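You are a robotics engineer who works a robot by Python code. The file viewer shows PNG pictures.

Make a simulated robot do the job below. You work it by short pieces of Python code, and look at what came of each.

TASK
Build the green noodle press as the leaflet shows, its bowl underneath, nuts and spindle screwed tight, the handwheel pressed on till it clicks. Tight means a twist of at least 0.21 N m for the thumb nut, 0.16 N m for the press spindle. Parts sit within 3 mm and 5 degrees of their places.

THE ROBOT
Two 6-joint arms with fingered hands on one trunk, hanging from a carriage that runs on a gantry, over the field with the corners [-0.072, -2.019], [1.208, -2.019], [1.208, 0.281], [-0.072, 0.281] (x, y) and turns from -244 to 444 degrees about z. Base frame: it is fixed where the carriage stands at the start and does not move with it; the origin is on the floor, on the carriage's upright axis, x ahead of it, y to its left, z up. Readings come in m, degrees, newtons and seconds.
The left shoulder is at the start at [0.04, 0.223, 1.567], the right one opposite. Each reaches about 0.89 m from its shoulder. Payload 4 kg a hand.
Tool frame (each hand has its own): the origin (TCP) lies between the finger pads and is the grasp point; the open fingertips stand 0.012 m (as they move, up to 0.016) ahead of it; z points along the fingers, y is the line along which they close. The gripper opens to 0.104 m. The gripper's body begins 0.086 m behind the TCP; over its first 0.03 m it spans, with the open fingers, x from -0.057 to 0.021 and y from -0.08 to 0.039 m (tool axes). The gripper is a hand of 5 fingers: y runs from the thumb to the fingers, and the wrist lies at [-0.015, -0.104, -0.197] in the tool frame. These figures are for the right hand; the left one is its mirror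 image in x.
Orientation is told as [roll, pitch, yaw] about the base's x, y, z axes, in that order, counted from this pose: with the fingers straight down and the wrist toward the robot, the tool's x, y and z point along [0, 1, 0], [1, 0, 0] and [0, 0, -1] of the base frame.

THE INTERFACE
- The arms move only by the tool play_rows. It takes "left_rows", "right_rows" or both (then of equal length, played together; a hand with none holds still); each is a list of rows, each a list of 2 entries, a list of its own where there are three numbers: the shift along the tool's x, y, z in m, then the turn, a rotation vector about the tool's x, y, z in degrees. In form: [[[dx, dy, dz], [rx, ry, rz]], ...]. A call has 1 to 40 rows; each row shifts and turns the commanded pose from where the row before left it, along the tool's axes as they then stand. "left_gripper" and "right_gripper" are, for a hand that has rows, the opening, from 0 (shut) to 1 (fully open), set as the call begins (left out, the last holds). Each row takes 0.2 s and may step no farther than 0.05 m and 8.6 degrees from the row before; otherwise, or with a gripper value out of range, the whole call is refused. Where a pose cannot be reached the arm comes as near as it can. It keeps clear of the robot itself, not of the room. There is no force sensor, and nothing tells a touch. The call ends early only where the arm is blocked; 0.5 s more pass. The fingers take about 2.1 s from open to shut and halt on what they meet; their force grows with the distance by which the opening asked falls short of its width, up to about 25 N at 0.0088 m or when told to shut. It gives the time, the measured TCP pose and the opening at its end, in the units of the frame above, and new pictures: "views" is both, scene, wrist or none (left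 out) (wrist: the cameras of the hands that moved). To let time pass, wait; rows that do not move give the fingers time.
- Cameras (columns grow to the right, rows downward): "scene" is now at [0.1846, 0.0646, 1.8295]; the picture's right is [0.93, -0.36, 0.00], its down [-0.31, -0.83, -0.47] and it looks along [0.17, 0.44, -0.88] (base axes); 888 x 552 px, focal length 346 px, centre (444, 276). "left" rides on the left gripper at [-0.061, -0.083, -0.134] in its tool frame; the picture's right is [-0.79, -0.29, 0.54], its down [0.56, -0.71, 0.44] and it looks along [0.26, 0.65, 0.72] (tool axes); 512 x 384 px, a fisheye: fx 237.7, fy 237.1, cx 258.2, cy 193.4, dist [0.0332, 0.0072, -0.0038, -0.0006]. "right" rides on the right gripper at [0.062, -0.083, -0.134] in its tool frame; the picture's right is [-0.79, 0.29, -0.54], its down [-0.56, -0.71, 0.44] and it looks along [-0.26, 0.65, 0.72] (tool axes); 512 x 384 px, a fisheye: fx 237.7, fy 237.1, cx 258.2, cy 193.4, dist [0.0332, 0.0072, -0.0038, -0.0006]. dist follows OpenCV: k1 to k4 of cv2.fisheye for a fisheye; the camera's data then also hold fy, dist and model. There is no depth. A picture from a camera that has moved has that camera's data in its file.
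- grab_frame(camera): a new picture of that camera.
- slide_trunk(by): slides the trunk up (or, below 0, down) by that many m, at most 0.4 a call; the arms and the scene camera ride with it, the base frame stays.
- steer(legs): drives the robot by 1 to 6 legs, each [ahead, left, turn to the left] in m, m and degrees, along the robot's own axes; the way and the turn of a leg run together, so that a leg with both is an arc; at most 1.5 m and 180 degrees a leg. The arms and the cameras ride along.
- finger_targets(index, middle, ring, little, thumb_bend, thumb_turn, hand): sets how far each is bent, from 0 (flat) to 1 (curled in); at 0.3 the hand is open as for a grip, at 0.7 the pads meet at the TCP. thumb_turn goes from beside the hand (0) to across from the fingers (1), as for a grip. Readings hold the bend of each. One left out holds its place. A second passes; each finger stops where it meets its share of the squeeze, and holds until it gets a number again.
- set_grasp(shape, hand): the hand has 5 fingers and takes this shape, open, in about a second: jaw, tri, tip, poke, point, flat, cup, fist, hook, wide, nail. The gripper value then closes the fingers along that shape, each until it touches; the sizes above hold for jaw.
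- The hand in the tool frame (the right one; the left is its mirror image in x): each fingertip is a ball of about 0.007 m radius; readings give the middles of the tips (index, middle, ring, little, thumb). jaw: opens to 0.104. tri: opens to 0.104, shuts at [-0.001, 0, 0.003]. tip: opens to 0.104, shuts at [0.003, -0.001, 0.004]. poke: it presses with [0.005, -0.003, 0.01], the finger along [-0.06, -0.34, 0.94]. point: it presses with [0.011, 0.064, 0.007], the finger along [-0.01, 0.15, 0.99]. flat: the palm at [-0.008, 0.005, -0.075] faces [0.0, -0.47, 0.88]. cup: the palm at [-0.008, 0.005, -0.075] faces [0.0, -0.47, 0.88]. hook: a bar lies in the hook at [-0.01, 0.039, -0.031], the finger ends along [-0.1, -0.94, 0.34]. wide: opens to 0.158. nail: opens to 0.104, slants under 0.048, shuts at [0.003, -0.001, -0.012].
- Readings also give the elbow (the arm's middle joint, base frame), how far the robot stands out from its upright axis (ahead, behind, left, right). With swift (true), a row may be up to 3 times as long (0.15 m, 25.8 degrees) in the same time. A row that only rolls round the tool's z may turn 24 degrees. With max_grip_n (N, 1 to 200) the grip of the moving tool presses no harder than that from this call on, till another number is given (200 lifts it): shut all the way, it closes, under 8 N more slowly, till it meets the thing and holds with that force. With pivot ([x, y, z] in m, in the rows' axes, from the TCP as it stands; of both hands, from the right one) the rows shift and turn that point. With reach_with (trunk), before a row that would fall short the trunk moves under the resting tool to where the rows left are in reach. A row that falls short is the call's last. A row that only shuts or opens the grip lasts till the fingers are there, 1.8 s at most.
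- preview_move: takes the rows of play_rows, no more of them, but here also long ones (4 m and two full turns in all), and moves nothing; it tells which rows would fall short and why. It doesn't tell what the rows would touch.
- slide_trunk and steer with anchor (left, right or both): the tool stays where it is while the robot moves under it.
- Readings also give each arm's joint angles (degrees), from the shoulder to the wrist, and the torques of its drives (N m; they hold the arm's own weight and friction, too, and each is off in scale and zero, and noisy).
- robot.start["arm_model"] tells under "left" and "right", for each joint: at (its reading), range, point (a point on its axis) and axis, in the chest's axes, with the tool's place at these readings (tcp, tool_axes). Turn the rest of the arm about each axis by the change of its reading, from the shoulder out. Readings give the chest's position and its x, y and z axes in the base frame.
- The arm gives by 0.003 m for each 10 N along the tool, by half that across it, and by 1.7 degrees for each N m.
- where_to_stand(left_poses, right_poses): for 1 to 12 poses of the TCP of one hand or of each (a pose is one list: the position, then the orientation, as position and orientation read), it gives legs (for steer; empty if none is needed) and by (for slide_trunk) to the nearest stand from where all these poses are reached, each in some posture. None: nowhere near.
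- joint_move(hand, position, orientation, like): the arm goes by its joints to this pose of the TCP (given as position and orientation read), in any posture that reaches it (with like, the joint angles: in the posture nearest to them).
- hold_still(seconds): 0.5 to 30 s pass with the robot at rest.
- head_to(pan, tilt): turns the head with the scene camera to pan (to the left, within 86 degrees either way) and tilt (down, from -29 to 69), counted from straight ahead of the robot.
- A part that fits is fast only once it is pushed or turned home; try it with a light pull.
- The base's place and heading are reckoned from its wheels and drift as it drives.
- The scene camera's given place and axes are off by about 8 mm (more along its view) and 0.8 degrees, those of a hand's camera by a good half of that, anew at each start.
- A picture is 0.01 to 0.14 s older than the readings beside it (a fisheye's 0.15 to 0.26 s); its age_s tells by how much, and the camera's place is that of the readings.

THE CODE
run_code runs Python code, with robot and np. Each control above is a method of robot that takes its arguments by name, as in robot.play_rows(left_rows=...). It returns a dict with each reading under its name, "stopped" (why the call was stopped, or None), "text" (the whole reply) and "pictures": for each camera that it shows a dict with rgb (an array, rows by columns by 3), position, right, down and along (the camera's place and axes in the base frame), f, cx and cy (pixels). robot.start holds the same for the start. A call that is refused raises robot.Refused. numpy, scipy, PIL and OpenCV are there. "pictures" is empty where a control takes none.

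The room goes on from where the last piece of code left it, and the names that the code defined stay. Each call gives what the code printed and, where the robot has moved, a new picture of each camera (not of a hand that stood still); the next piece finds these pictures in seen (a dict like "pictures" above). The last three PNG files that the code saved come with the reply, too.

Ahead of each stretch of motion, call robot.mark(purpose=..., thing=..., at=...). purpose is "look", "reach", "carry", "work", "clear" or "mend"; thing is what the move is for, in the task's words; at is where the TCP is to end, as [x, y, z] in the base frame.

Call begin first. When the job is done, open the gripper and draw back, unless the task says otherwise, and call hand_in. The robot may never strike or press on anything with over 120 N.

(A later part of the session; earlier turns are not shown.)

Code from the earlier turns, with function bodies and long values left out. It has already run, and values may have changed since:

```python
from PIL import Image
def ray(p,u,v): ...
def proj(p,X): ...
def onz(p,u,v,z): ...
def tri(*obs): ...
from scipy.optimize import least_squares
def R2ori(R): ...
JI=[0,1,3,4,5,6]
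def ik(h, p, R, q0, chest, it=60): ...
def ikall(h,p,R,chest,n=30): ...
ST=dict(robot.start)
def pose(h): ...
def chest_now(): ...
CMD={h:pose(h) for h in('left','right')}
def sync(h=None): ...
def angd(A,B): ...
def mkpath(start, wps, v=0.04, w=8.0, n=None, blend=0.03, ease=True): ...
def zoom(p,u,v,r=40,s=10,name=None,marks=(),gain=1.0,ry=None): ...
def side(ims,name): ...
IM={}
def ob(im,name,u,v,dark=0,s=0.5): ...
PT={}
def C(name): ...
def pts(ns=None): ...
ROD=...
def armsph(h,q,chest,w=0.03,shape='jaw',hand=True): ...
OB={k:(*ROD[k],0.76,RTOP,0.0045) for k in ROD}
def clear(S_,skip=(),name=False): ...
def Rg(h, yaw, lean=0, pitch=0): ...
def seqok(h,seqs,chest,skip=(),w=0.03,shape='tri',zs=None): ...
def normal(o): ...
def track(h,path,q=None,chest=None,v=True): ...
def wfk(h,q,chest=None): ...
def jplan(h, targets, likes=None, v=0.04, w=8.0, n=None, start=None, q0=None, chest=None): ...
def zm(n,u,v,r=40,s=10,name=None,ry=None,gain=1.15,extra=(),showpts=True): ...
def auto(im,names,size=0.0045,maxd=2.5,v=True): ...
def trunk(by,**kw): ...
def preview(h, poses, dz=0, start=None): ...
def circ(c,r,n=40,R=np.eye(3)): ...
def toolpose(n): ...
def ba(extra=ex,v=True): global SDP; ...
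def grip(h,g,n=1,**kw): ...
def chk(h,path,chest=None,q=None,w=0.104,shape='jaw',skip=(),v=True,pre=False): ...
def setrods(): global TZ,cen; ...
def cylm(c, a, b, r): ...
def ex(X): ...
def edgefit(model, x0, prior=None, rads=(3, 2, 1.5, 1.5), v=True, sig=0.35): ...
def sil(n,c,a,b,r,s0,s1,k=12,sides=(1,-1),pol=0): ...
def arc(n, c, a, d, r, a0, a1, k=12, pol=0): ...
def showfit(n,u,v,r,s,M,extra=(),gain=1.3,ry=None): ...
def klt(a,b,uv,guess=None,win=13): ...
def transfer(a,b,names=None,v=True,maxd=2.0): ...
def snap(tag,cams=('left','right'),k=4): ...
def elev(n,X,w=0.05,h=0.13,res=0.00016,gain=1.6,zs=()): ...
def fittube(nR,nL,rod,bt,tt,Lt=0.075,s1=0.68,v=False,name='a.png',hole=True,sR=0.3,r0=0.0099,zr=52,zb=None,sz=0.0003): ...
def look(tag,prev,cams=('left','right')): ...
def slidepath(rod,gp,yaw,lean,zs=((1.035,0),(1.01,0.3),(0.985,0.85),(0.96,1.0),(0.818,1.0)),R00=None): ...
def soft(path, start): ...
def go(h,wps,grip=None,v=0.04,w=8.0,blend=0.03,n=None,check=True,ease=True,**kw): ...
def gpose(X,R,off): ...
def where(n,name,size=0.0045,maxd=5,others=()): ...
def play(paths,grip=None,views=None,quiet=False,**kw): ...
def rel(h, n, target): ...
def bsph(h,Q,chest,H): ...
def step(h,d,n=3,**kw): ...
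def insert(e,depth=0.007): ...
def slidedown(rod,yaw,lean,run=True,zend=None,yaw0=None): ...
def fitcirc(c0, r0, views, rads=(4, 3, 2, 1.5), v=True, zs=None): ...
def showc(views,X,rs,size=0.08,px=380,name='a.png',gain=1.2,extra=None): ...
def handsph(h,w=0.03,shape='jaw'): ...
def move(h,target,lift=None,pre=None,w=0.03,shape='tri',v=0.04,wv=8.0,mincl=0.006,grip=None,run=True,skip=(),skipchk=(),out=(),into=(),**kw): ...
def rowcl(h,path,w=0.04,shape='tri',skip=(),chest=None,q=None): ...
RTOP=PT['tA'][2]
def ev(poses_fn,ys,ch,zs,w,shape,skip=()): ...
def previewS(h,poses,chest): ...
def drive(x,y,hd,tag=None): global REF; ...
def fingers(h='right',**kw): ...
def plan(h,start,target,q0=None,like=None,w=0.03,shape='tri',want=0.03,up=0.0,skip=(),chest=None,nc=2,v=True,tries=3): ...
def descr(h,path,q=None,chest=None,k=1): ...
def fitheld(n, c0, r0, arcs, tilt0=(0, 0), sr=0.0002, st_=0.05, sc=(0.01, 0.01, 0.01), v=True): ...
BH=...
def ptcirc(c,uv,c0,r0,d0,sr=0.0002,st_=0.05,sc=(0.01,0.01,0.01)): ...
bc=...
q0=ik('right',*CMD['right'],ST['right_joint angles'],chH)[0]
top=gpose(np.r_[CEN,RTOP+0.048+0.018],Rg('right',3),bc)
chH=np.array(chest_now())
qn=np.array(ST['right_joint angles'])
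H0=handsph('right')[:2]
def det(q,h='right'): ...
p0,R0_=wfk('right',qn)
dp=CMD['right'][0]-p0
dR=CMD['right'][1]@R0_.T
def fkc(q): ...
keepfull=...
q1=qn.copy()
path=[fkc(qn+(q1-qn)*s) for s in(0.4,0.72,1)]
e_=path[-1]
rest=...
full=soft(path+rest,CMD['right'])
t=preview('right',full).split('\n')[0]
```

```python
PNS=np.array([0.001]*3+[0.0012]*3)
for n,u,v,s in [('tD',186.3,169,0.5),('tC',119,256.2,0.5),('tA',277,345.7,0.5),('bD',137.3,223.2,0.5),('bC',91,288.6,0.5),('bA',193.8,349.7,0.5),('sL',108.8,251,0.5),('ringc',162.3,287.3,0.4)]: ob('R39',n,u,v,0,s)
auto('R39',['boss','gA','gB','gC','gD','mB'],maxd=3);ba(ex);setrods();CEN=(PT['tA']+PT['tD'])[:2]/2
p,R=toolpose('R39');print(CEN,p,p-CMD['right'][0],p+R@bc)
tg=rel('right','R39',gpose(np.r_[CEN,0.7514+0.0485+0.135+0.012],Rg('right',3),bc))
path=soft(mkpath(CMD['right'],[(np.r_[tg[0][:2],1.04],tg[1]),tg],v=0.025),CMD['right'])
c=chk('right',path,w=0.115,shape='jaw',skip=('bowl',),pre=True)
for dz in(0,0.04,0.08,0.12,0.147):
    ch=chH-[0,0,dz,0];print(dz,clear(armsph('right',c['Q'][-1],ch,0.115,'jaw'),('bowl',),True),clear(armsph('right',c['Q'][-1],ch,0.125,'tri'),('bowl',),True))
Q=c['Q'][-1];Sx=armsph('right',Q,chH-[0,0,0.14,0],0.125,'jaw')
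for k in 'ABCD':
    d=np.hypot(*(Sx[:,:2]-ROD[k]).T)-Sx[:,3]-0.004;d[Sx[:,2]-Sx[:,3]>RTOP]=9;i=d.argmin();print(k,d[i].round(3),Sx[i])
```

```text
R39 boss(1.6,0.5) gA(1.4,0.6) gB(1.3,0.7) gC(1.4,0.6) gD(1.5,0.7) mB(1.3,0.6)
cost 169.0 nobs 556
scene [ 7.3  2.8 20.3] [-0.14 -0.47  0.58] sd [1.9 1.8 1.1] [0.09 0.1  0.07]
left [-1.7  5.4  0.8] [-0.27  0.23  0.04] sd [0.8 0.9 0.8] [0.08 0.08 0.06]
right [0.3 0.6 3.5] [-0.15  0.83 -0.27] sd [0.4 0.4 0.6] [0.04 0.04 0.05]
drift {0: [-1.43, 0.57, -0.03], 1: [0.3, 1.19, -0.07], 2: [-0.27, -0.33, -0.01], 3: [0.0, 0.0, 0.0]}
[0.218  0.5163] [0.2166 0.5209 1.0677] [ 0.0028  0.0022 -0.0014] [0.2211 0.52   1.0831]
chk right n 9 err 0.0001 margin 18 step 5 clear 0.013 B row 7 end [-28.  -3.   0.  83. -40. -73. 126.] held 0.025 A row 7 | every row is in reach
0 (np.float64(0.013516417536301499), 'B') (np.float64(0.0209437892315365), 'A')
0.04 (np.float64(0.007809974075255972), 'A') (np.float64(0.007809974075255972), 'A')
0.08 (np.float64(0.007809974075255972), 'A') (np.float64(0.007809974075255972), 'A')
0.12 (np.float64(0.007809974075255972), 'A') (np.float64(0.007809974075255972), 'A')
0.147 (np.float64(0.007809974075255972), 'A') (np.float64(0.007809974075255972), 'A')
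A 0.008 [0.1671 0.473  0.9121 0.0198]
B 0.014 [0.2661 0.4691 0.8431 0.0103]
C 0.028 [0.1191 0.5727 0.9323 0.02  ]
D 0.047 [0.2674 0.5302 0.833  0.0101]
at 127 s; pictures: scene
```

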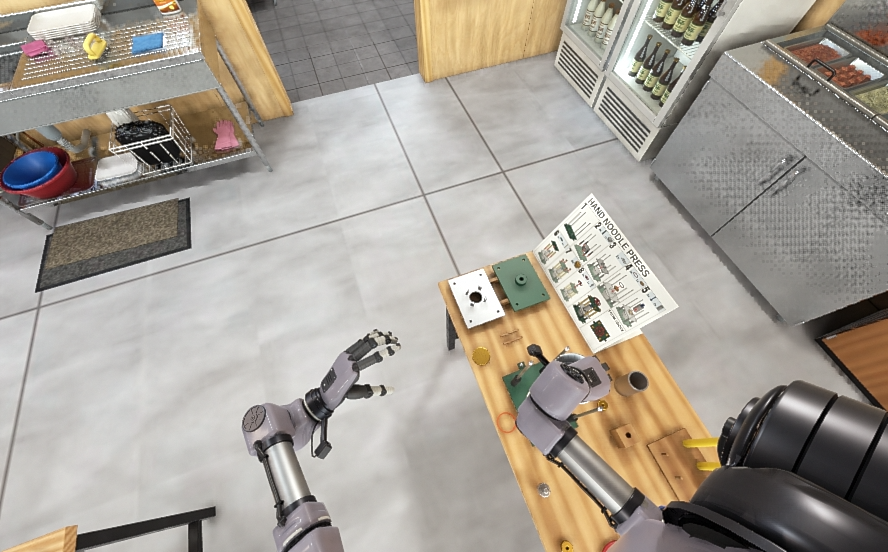

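```python
import inspect
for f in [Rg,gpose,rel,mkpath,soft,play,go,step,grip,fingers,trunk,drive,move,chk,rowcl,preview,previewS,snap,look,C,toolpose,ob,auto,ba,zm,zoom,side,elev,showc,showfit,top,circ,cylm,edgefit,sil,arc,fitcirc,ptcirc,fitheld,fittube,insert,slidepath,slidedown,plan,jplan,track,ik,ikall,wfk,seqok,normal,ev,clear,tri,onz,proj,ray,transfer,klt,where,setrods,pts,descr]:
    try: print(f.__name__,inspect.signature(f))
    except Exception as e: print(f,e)
print(PT); print(ROD); print(CEN); print(OB.keys()); print(pose('right')); print(CMD)
```

```text
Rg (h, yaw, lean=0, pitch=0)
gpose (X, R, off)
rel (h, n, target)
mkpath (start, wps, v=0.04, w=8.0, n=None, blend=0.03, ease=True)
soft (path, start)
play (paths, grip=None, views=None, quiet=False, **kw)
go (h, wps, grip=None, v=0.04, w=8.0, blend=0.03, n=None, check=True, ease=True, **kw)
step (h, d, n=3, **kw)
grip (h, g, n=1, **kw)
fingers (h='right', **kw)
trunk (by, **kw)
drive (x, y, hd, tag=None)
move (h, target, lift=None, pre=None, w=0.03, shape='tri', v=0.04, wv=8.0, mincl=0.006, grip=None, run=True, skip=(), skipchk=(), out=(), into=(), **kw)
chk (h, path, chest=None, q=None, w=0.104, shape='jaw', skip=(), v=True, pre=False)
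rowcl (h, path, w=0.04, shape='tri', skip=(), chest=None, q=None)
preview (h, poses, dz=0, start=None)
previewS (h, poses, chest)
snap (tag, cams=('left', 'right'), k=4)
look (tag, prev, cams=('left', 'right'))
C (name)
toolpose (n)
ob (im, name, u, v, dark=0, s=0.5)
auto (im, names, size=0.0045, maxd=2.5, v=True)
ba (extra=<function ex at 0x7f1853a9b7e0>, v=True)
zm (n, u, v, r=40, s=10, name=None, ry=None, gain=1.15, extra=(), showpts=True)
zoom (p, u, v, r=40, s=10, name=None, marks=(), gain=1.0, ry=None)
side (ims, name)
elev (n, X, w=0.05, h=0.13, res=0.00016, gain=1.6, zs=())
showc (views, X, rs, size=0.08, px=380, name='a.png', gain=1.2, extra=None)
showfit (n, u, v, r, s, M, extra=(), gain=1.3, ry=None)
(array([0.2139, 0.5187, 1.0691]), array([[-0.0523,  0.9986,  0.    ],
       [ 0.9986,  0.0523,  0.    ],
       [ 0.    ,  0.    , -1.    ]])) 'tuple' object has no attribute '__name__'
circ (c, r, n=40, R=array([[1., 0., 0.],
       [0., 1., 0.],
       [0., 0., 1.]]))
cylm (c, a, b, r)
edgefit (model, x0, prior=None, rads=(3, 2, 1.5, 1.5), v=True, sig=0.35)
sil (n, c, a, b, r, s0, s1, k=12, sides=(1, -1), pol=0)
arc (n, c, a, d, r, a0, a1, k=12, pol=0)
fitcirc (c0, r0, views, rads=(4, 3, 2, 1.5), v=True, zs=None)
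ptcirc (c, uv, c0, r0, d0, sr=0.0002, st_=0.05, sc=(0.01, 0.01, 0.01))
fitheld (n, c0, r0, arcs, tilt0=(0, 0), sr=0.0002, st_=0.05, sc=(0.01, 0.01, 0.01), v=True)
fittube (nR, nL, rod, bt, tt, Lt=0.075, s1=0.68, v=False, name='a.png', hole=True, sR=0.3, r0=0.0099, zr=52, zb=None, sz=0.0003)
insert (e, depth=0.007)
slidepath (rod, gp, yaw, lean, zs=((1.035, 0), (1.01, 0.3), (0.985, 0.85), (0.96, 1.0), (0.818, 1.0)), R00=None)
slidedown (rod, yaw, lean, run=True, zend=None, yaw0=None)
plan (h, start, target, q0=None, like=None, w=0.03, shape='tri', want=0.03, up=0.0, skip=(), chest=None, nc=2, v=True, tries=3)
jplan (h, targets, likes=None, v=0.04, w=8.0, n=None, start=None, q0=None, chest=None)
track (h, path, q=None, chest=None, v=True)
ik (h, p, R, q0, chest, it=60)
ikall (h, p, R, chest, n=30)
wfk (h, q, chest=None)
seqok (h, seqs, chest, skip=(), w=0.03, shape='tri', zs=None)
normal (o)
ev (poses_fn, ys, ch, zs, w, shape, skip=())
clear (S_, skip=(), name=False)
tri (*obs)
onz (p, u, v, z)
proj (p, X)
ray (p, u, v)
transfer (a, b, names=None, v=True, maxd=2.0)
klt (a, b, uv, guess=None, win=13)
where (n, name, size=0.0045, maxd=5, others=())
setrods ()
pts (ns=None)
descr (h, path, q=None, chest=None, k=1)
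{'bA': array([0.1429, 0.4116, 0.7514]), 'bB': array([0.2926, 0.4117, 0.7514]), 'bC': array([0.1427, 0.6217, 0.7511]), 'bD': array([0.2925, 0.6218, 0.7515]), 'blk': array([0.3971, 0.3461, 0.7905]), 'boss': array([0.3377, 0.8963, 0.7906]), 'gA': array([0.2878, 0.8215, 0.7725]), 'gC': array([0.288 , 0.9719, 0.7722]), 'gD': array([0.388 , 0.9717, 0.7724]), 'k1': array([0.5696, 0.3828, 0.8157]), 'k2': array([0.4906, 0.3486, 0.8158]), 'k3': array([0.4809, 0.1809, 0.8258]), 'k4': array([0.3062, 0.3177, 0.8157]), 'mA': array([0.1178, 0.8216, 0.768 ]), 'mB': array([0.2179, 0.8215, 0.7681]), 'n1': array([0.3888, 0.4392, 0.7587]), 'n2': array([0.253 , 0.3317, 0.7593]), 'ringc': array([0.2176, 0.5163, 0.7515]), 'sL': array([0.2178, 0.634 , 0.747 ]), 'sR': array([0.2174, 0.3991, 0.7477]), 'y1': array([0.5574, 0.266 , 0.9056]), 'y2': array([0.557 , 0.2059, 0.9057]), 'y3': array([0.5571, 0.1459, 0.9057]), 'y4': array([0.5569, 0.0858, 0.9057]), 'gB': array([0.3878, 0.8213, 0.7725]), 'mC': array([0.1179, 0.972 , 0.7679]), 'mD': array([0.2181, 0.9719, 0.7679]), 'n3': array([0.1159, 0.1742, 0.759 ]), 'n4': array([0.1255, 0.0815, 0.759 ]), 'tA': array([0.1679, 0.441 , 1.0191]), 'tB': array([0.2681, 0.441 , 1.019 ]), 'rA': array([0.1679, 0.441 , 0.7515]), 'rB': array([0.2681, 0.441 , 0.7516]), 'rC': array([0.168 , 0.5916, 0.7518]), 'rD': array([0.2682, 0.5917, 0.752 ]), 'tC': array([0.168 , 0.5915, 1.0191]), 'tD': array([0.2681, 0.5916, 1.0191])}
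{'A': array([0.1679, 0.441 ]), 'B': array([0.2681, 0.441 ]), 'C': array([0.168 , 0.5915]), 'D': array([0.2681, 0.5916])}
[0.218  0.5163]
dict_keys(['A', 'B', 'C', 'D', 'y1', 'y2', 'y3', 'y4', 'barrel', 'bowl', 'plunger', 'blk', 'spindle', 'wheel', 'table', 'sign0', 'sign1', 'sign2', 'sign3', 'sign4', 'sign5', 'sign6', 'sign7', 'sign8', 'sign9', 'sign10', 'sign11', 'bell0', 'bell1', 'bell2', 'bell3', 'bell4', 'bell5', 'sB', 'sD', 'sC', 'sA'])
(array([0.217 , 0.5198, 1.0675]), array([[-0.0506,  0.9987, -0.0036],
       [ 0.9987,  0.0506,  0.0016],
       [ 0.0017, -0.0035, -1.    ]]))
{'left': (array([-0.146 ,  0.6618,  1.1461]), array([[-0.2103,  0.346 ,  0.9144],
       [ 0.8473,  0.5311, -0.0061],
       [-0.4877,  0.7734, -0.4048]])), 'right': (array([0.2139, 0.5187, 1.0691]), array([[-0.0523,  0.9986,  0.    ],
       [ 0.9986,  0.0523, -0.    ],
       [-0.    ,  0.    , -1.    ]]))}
at 127 s; pictures: none, as the robot has not moved
```

```python
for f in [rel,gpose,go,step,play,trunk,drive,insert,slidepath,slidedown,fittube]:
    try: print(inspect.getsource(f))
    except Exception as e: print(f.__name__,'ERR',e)
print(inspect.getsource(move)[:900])
side([Image.fromarray(IM['R39']['rgb']).resize((768,576)),Image.fromarray(IM['L39']['rgb']).resize((768,576))] if 'L39' in IM else [Image.fromarray(IM['R39']['rgb']).resize((1024,768))],'a.png')
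```

```text
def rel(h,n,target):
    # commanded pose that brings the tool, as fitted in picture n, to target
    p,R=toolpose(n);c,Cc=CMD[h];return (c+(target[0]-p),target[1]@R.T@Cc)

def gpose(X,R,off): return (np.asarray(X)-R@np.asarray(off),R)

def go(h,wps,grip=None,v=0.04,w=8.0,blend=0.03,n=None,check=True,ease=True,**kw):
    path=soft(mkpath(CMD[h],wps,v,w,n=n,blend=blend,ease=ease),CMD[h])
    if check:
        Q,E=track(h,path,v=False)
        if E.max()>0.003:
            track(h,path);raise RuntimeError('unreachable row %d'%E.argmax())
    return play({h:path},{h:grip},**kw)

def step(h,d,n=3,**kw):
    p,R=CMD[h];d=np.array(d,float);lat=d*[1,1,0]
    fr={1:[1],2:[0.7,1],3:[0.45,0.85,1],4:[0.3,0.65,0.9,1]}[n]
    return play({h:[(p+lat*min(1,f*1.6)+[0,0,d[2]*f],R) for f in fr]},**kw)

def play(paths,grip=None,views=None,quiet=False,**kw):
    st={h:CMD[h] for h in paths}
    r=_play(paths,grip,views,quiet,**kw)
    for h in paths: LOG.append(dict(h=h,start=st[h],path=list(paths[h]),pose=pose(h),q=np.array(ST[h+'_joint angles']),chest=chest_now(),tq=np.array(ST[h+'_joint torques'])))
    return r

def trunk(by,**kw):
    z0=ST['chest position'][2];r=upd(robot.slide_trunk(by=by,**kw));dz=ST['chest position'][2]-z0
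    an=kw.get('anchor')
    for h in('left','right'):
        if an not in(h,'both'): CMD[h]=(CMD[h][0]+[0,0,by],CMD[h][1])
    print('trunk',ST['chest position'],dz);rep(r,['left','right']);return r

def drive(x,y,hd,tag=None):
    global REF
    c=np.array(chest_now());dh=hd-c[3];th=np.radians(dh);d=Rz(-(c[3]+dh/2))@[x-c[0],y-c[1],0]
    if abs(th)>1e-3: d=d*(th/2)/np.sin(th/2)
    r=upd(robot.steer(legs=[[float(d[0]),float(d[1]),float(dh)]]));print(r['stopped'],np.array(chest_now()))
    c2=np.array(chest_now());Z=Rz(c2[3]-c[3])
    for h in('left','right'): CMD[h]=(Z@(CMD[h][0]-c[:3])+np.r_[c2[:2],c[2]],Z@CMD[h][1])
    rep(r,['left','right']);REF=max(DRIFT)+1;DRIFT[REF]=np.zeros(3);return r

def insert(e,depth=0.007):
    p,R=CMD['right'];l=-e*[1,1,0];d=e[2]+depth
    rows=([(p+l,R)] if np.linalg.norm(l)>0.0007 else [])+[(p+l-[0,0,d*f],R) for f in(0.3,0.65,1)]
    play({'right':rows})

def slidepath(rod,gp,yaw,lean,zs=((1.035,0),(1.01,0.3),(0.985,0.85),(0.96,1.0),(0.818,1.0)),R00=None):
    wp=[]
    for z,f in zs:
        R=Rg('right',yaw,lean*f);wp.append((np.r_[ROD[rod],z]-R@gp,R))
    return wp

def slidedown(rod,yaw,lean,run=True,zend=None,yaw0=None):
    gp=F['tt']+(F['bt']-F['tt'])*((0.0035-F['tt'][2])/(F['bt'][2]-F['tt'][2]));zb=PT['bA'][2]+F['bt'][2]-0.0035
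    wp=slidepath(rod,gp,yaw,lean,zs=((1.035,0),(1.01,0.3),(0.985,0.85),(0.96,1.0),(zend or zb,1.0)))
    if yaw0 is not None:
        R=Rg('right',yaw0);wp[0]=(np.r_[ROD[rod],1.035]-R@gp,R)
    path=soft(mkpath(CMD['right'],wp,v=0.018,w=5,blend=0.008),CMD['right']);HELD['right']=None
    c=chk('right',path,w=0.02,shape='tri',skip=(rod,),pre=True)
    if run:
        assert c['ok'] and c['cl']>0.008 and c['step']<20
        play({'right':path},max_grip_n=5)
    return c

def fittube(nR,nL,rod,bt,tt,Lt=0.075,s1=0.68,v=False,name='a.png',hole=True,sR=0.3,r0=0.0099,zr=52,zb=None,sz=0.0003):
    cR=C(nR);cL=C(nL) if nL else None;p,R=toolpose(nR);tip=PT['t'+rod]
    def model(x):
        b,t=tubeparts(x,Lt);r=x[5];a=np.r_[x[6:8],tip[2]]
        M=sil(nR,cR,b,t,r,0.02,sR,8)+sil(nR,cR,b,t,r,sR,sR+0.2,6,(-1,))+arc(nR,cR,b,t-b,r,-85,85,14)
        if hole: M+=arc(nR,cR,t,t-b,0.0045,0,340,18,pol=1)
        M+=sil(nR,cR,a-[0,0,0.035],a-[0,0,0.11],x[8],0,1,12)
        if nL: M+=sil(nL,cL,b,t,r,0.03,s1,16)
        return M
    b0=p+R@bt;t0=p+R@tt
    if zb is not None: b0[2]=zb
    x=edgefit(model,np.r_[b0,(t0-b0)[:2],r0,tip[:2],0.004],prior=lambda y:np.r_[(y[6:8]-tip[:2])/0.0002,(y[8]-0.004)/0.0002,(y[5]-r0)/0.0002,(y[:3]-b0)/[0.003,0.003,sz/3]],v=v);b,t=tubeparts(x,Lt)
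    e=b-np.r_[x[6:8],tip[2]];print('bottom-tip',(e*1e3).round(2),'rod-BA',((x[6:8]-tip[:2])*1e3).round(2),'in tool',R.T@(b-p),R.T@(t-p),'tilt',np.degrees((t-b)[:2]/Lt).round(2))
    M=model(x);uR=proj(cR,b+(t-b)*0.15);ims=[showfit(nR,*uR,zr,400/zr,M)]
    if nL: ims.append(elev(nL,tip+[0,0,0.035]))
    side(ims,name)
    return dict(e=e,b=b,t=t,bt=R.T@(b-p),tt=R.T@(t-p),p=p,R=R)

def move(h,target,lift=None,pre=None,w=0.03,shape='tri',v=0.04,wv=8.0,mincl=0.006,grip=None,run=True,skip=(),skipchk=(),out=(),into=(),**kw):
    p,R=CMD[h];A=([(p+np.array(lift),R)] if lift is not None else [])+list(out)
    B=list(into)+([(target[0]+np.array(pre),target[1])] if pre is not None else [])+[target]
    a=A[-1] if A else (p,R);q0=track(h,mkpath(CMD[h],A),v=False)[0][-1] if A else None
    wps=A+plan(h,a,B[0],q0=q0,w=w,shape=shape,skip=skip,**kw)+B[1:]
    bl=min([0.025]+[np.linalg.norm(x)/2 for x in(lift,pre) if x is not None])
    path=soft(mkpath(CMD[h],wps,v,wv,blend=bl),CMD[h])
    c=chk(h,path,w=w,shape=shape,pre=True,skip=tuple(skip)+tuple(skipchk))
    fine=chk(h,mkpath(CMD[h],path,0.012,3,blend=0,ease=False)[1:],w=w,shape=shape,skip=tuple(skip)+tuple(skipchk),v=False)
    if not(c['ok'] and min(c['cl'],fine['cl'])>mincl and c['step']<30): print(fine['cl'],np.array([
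at 127 s; pictures: a.png
```

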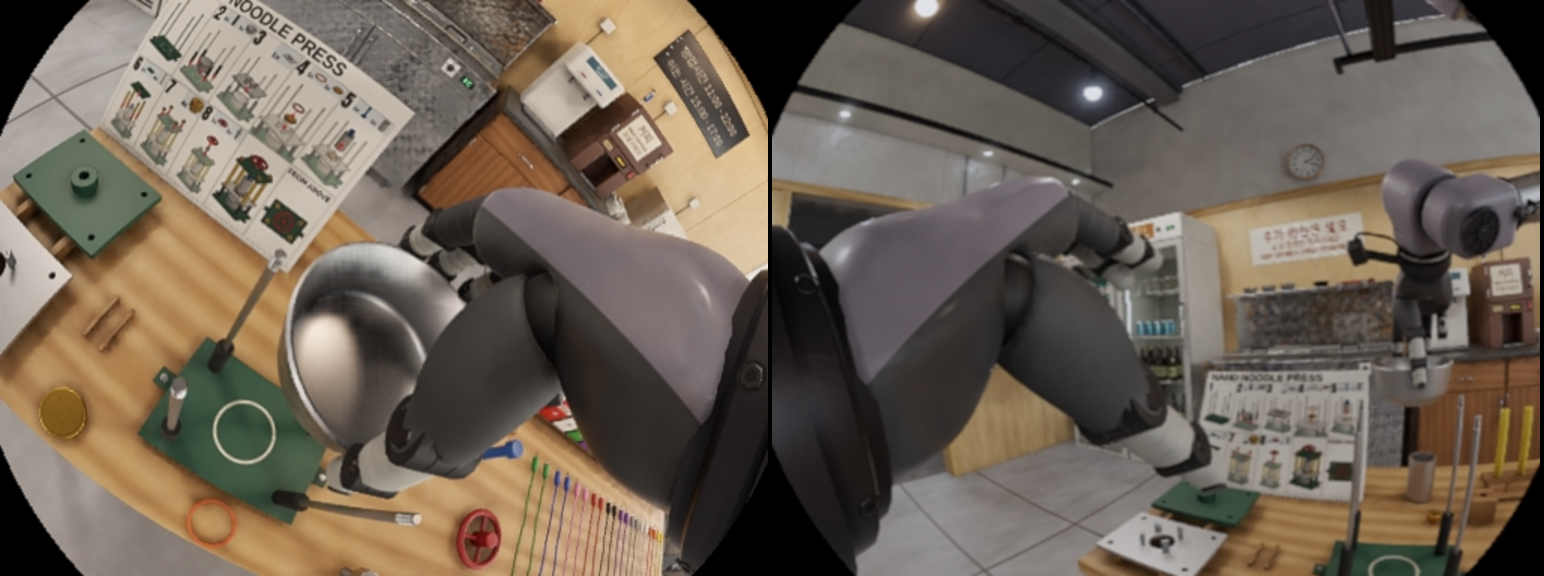

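```python
OB.pop('bowl',None)
print(bc)
ch=np.array(chest_now())
for yaw in(-4,-2,0,2,3):
    tg=gpose(np.r_[CEN,0.7514+0.0485+0.135+0.012],Rg('right',yaw),bc)
    path=mkpath(CMD['right'],[(tg[0]*[1,1,0]+[0,0,1.05],tg[1]),tg],v=0.03)
    Q,E=track('right',path,v=False)
    o={}
    for rod in 'ABCD':
        sk=[k for k in OB if k not in(rod,'s'+rod)]
        cl=[]
        for dz in np.linspace(0,-0.147,12):
            c2=ch.copy();c2[2]+=dz
            S=armsph('right',Q[-1],c2,0.11,'tri');O=np.array([OB[rod],OB['s'+rod]])
            dr=np.hypot(S[:,None,0]-O[:,0],S[:,None,1]-O[:,1])-O[:,4];dzz=np.maximum(S[:,None,2]-O[:,3],O[:,2]-S[:,None,2])
            cl.append((np.hypot(np.maximum(dr,0),np.maximum(dzz,0))+np.minimum(np.maximum(dr,dzz),0)-S[:,None,3]).min())
        o[rod]=round(min(cl)*1e3,1)
    print(yaw,o,Q[-1].round(),E.max().round(4),preview('right',path).split('\n')[0])
```

```text
[-0.0011  0.0044 -0.0154]
-4 {'A': np.float64(15.8), 'B': np.float64(22.4), 'C': np.float64(13.6), 'D': np.float64(46.6)} [-26.  -2.   0.  83. -36. -78. 130.] 0.0 every row is in reach
-2 {'A': np.float64(13.9), 'B': np.float64(21.7), 'C': np.float64(16.6), 'D': np.float64(44.9)} [-27.  -2.   0.  83. -37. -76. 129.] 0.0 every row is in reach
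0 {'A': np.float64(12.2), 'B': np.float64(21.2), 'C': np.float64(19.5), 'D': np.float64(43.2)} [-27.  -2.   0.  83. -38. -75. 127.] 0.0 every row is in reach
2 {'A': np.float64(10.5), 'B': np.float64(20.8), 'C': np.float64(22.6), 'D': np.float64(41.5)} [-28.  -2.   0.  83. -39. -74. 126.] 0.0 every row is in reach
3 {'A': np.float64(9.6), 'B': np.float64(20.7), 'C': np.float64(24.1), 'D': np.float64(40.6)} [-28.  -2.   0.  83. -39. -73. 126.] 0.0 every row is in reach
at 127 s; pictures: scene
```

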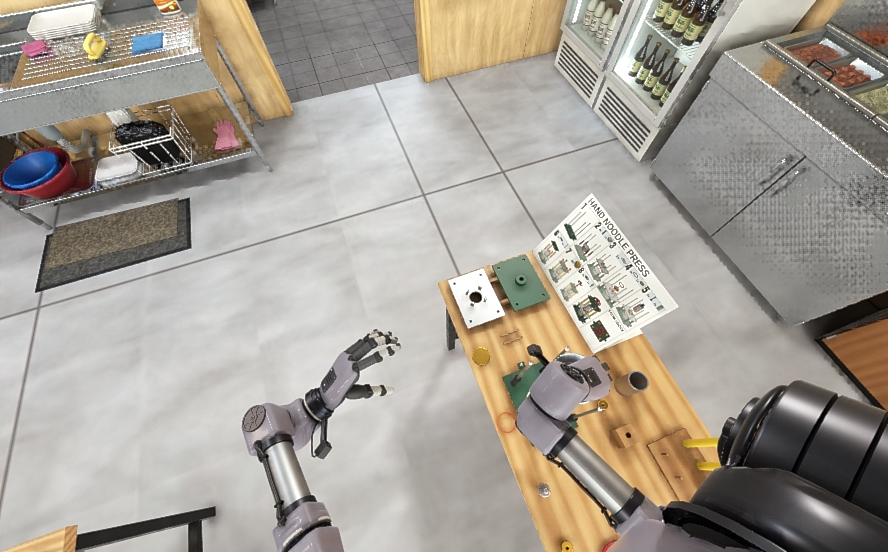

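```python
YB=-1.5
tg=rel('right','R39',gpose(np.r_[CEN,0.7514+0.0485+0.135+0.014],Rg('right',YB),bc))
print(tg[0])
path=soft(mkpath(CMD['right'],[(tg[0]*[1,1,0]+[0,0,1.04],tg[1]),tg],v=0.03,blend=0.015),CMD['right'])
c=chk('right',path,w=0.11,shape='tri',pre=True);rowcl('right',path,w=0.11)
assert c['ok'] and c['cl']>0.008
robot.mark(purpose='carry',thing='bowl',at=[float(CEN[0]-0.004),float(CEN[1]+0.001),0.785])
play({'right':path})
snap('40');transfer('R39','R40');ba(ex,v=False)
print(toolpose('R40')[0],CMD['right'][0],pose('right')[0])
side([Image.fromarray(IM['R40']['rgb']).resize((896,672)),Image.fromarray(IM['L40']['rgb']).crop((256,128,512,384)).resize((672,672))],'a.png')
```

```text
[0.2109 0.5153 0.9349]
chk right n 8 err 0.0000 margin 19 step 6 clear 0.022 B row 7 end [-27.  -3.   0.  84. -38. -77. 128.] held 0.024 B row 6 | every row is in reach
63:D 54:B 43:B 33:B 25:B 22:B 22:B 22:B
right [0.2121 0.5175 0.9343] [-0.1, -0.3, -1.3] err mm [ 1.2  2.2 -0.6] deg 0.20 w 0.1044 q [-26.9, -2.5, 0.0, 83.6, -37.4, -76.6, 127.9]
R40 bC(0.8,0.0) bA(-0.4,-0.3) boss(-0.1,0.9) gB(-0.1,0.7) gD(-0.0,0.7)
[0.2124 0.5171 0.936 ] [0.2109 0.5153 0.9349] [0.2121 0.5175 0.9343]
at 129 s; pictures: scene, right, a.png
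```

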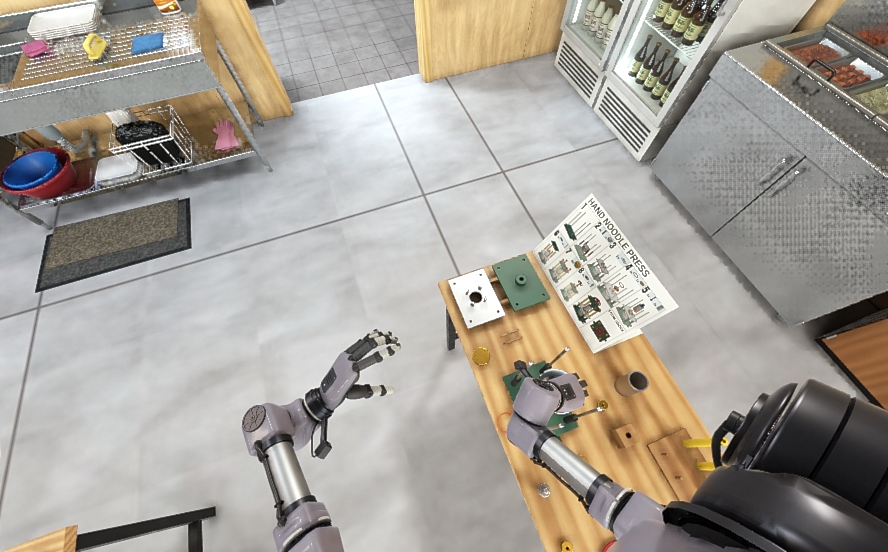

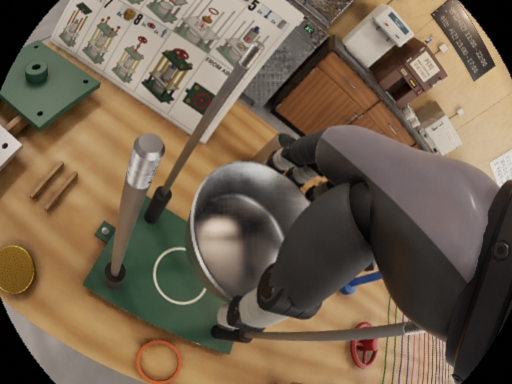

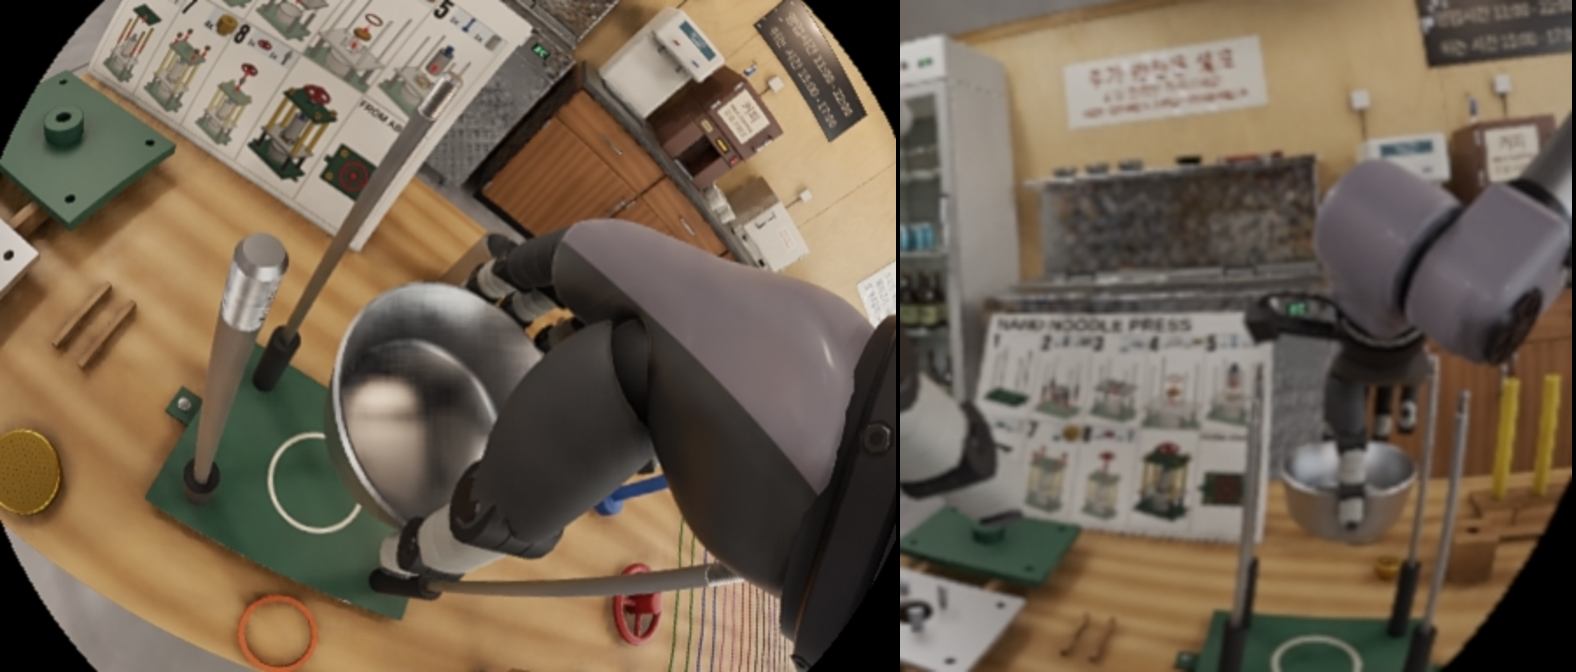

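```python
trunk(-0.135)
snap('41');transfer('R40','R41');transfer('L33','L41');ba(ex,v=False)
print(toolpose('R41')[0],CMD['right'][0],pose('right')[0])
side([Image.fromarray(IM['R41']['rgb']).resize((896,672)),Image.fromarray(IM['L41']['rgb']).crop((256,128,512,384)).resize((672,672))],'a.png')
```

```text
trunk [-0.0666, 0.2482, 1.4808] -0.13600000000000012
left [-0.1452  0.6621  1.0135] [-50.2, -50.5, 56.6] err mm [0.8 0.3 2.4] deg 0.29 w 0.1037 q [19.8, -8.2, 0.0, 55.4, 90.2, -90.9, -75.0]
right [0.212  0.5155 0.7999] [-0.2, -0.2, -1.3] err mm [ 1.1  0.2 -0. ] deg 0.18 w 0.1044 q [-26.9, -2.5, 0.0, 83.8, -37.3, -76.7, 127.8]
R41
L41 mA(0.4,-0.2) blk(-0.1,-0.7) sL(0.2,-0.5) sR(0.2,-0.7) bC(0.3,-0.5) bA(0.5,-1.5)
[0.2124 0.5155 0.8004] [0.2109 0.5153 0.7999] [0.212  0.5155 0.7999]
at 131 s; pictures: scene, right, left, a.png
```

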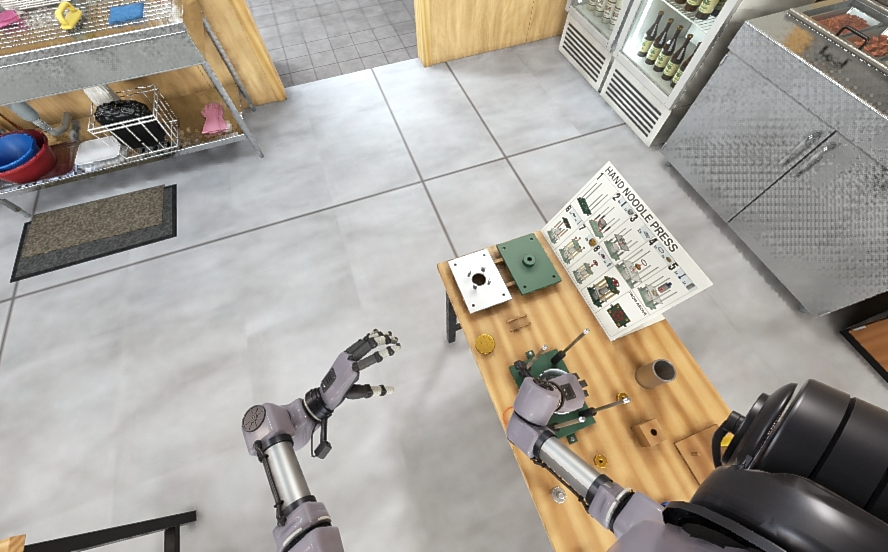

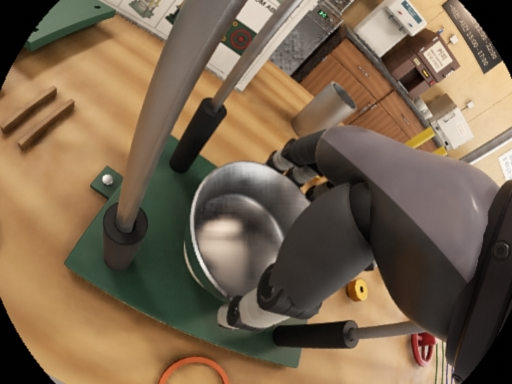

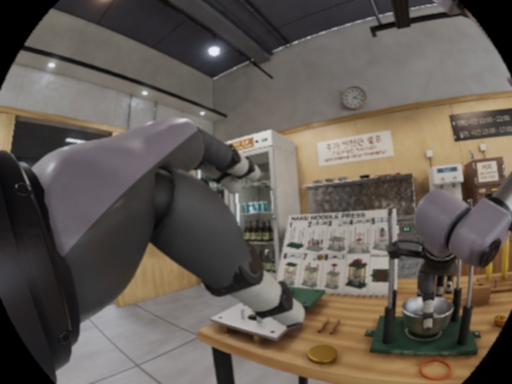

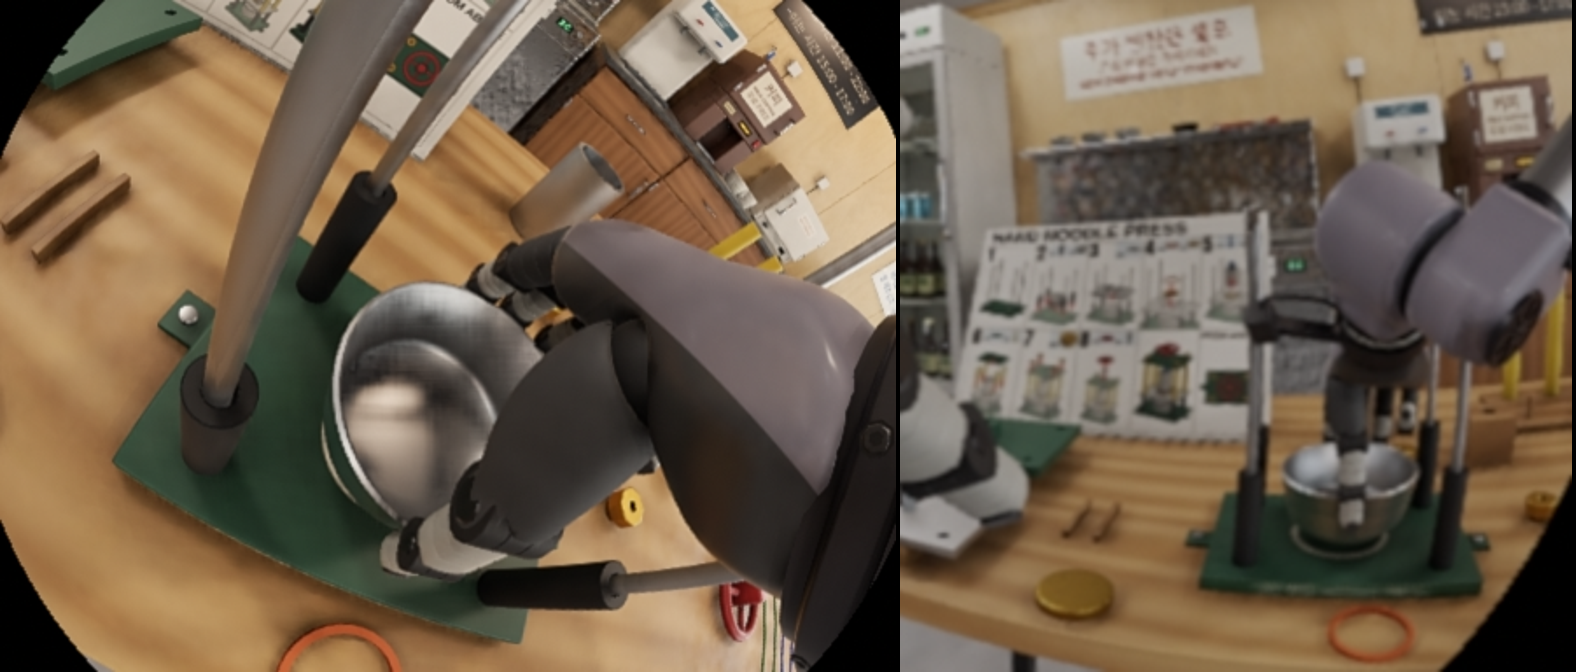

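```python
side([zm('R41',66,263,14,14),zm('R41',107,180,14,14),zm('R41',299,365,14,14),zm('L41',424,325,50,4)],'a.png')
```

```text
at 131 s; pictures: a.png
```

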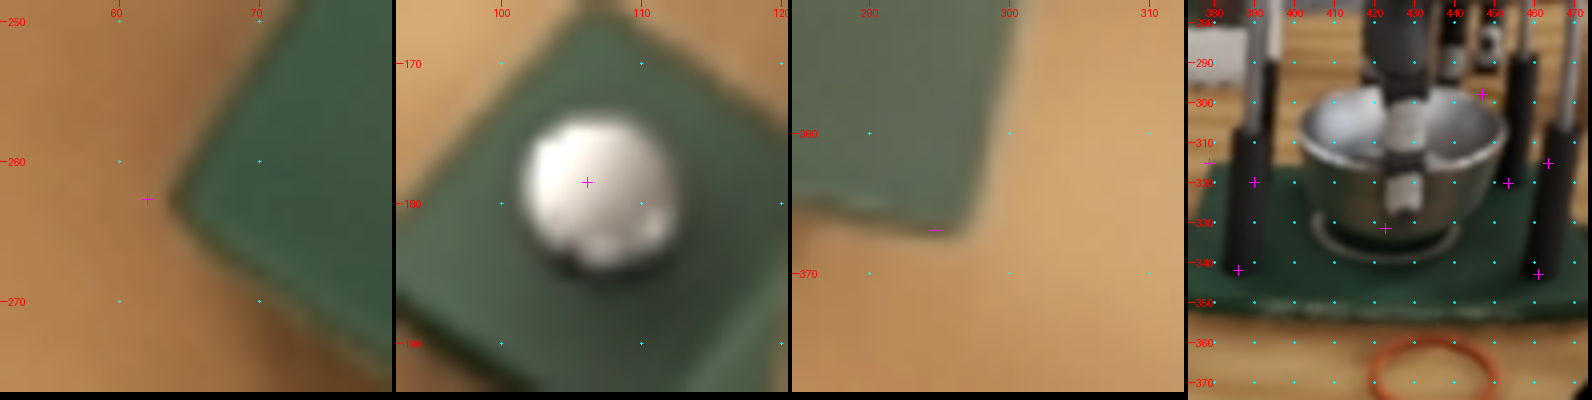

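```python
ob('R41','bC',64.0,262.5,s=0.7);ob('R41','bA',297.0,367.5,s=0.7);ob('R41','sL',107,179,s=0.7);ba(ex,v=False)
p,R=toolpose('R41');print(p,CMD['right'][0],R2ori(R))
cR,cL=C('R41'),C('L41')
c0=p+R@bc;print(c0)
side([zoom(IM['R41'],240,235,85,4.5,marks=[proj(cR,circ(c0,0.055,60))],gain=1.2),zoom(IM['L41'],427,315,38,10,marks=[proj(cL,circ(c0,0.055,40)),proj(cL,circ(PT['ringc'],0.038,30))],gain=1.5)],'a.png')
```

```text
[0.2122 0.5165 0.7997] [0.2109 0.5153 0.7999] [-0.131  -0.2121 -1.3845]
[0.2165 0.5153 0.8151]
at 131 s; pictures: a.png
```

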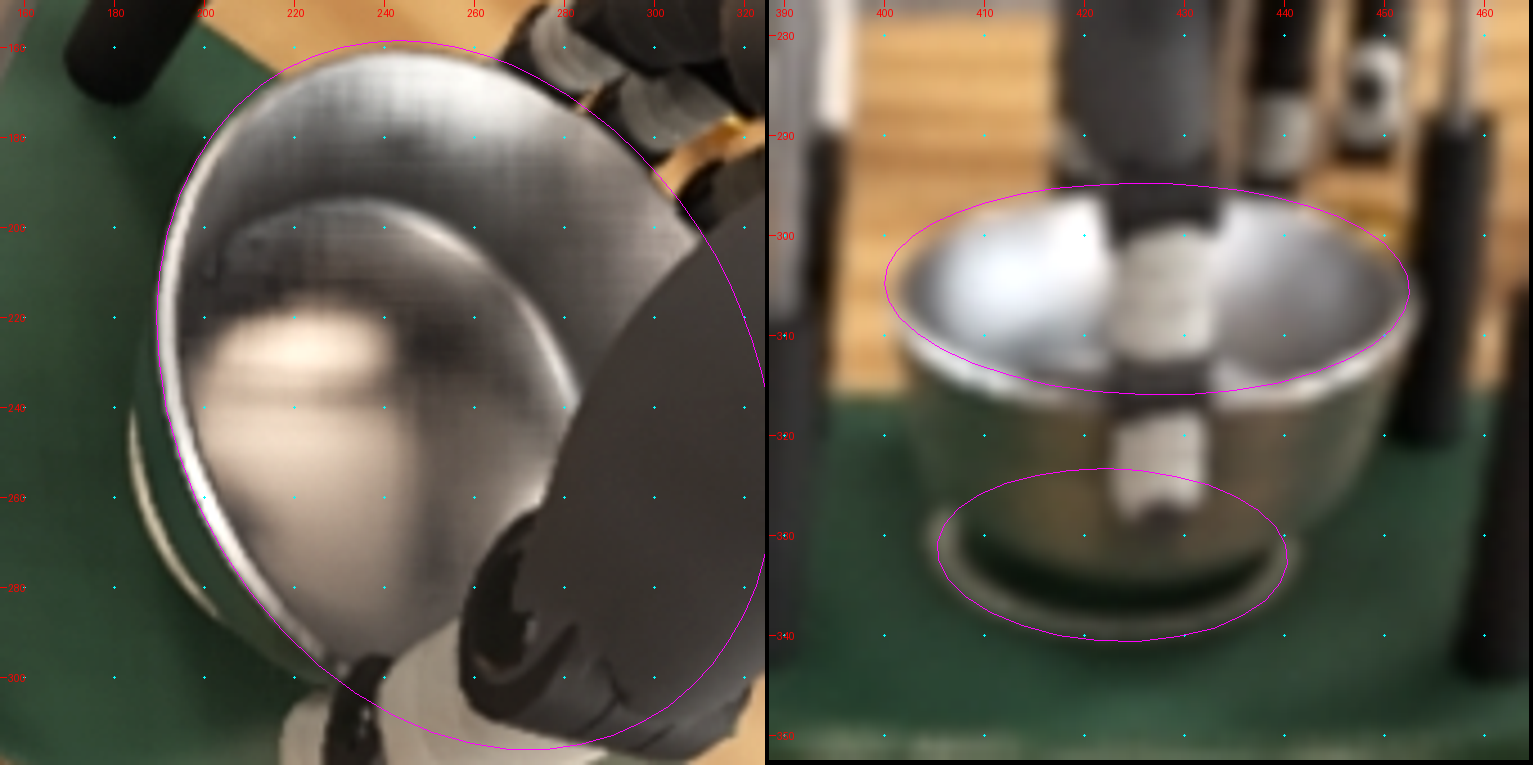

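```python
def circ2(obs,c0,r0,d0=(0,0,1.),sr=0.0005,st_=0.1):
    # obs: list of (camera, uv list, sigma px): distance in picture to projected circle
    d0=np.array(d0,float)
    def cc(x):
        d=d0+[x[4],x[5],0];d/=np.linalg.norm(d);u=np.cross(d,[0,1.,0]);u/=np.linalg.norm(u);w=np.cross(d,u);an=np.linspace(0,2*np.pi,721)[:,None]
        return x[:3]+x[3]*(np.cos(an)*u+np.sin(an)*w)
    def f(x):
        P=cc(x);o=[]
        for c,uv,s in obs:
            q=proj(c,P);m=q.mean(0)
            for a in np.array(uv,float):
                i=np.argmin(((q[:-1]-a)**2).sum(1));t=q[i+1]-q[i-1 if i else -2];t/=np.linalg.norm(t);nr=np.array([-t[1],t[0]]);nr*=np.sign((q[i]-m)@nr);o.append((a-q[i])@nr/s)
        return np.r_[o,(x[3]-r0)/sr,x[4:6]/st_]
    s=least_squares(f,np.r_[c0,r0,0,0],x_scale=[0.001]*4+[0.01]*2);x=s.x
    print('circle',(x[:4]*1e3).round(1),'tilt',np.degrees(x[4:6]).round(1),'sd',(np.sqrt(np.diag(np.linalg.inv(s.jac.T@s.jac)))[:4]*1e3).round(1),'rms',np.sqrt((s.fun[:-3]**2).mean()).round(2))
    d=d0+[x[4],x[5],0];return x[:3],d/np.linalg.norm(d),x[3],cc(x)
uR=np.array([(400,51),(300,78),(230,127),(180,205),(160,310),(172,440),(215,545),(300,650),(500,72),(585,118),(690,232)])/4.5+[154.67,149.6]
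uL=[(401.5,307.5),(453.5,307),(419.6,316.8),(437.6,316.7),(416.6,296.6),(437.6,296.5),(407.6,299.7),(447.6,300)]
cb,db,rb,P=circ2([(cR,uR,0.6),(cL,uL,0.5)],c0,0.055)
print('bottom',cb-db*0.0485,CEN)
side([zoom(IM['R41'],240,235,85,4.5,marks=[proj(cR,P)],gain=1.2),zoom(IM['L41'],427,315,38,10,marks=[proj(cL,P),proj(cL,circ(cb-db*0.0485,0.036,30))],gain=1.5)],'a.png')
```

```text
circle [217.2 513.8 811.9  55.1] tilt [-0.2  0.5] sd [0.5 0.4 0.6 0.3] rms 0.61
bottom [0.2174 0.5133 0.7634] [0.218  0.5163]
at 131 s; pictures: a.png
```

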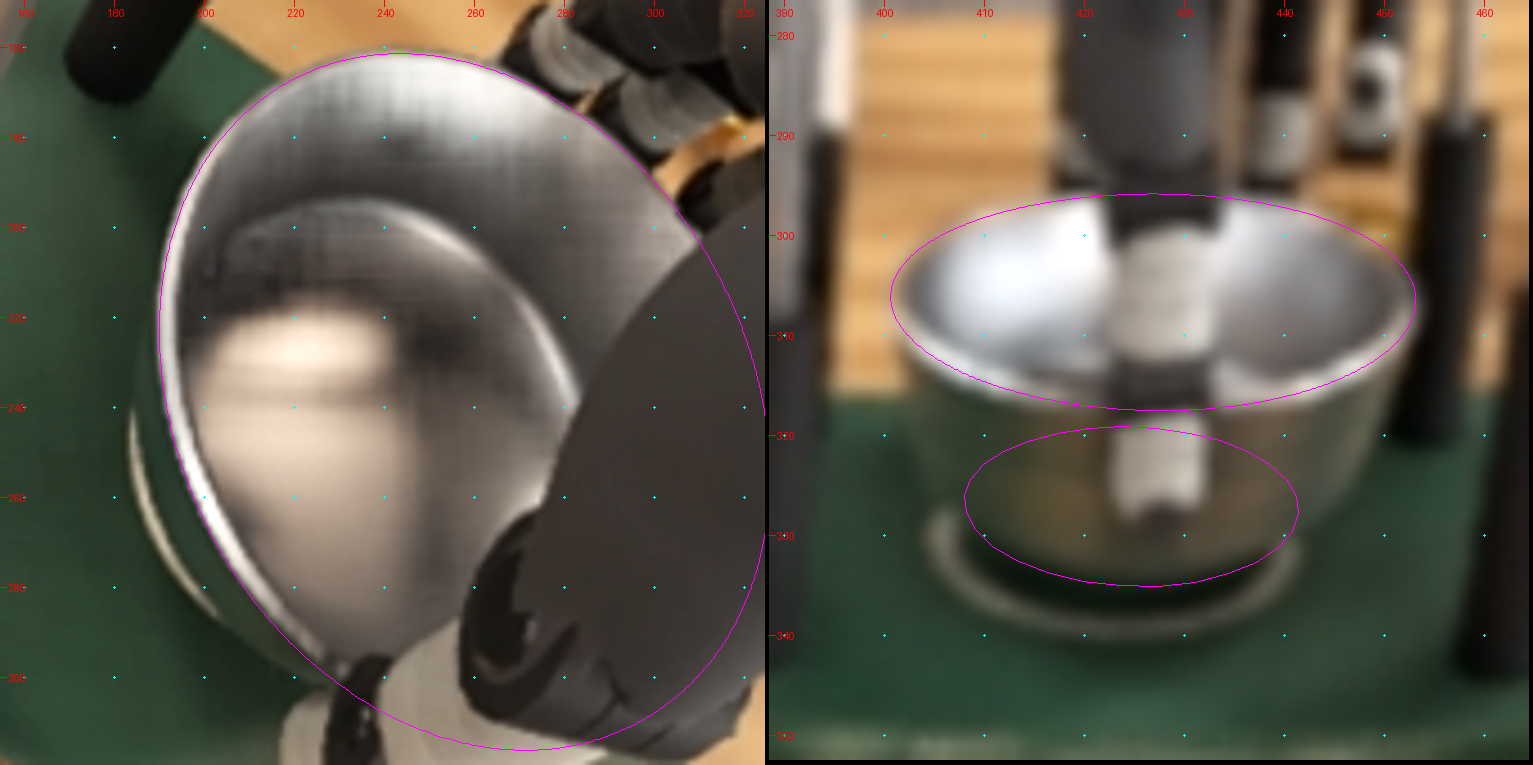

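```python
step('right',[0.0004,0.0030,-0.0122],3)
look('42','41')
p2,R2=toolpose('R42');bc=R.T@(cb-p);print(p2,p2+R2@bc,CEN)
cR,cL=C('R42'),C('L42');P2=circ(p2+R2@bc,0.055,60)
side([zoom(IM['R42'],240,235,85,4.5,marks=[proj(cR,P2)],gain=1.2),zoom(IM['L42'],427,315,38,10,marks=[proj(cL,circ(np.r_[CEN,0.7999],0.055,60))],gain=1.5)],'a.png')
```

```text
right [0.2131 0.5189 0.7914] [-0.2, -0.3, -1.3] err mm [1.8 0.6 3.7] deg 0.20 w 0.1043 q [-25.8, -2.1, 0.0, 81.3, -37.2, -75.6, 128.6]
Traceback (most recent call last):
  File "code39", line 50, in ba
    r0=f(x);J=None
  File "code39", line 42, in f
    tc={h:toolcam(h,x[6*cams.index(h):][:6]) for h in('left','right')}
          ~~~~~~~^^^^^^^^^^^^^^^^^^^^^^^^^^^
  File "code39", line 19, in toolcam
    q=vcam(h,np.zeros(3),np.eye(3));q['cam']=h;return corr(q,mount,np.zeros(3))
  File "code5", line 9, in vcam
    return dict(position=np.asarray(p)+R@c,right=M[:,0],down=M[:,1],along=M[:,2],f=237.7,fy=237.1,cx=258.2,cy=193.4,dist=P['left']['dist'],model='fisheye')
                                                                                                                         ~^^^^^^^^
IndexError: only integers, slices (`:`), ellipsis (`...`), numpy.newaxis (`None`) and integer or boolean arrays are valid indices
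at 132 s; pictures: scene, right
```

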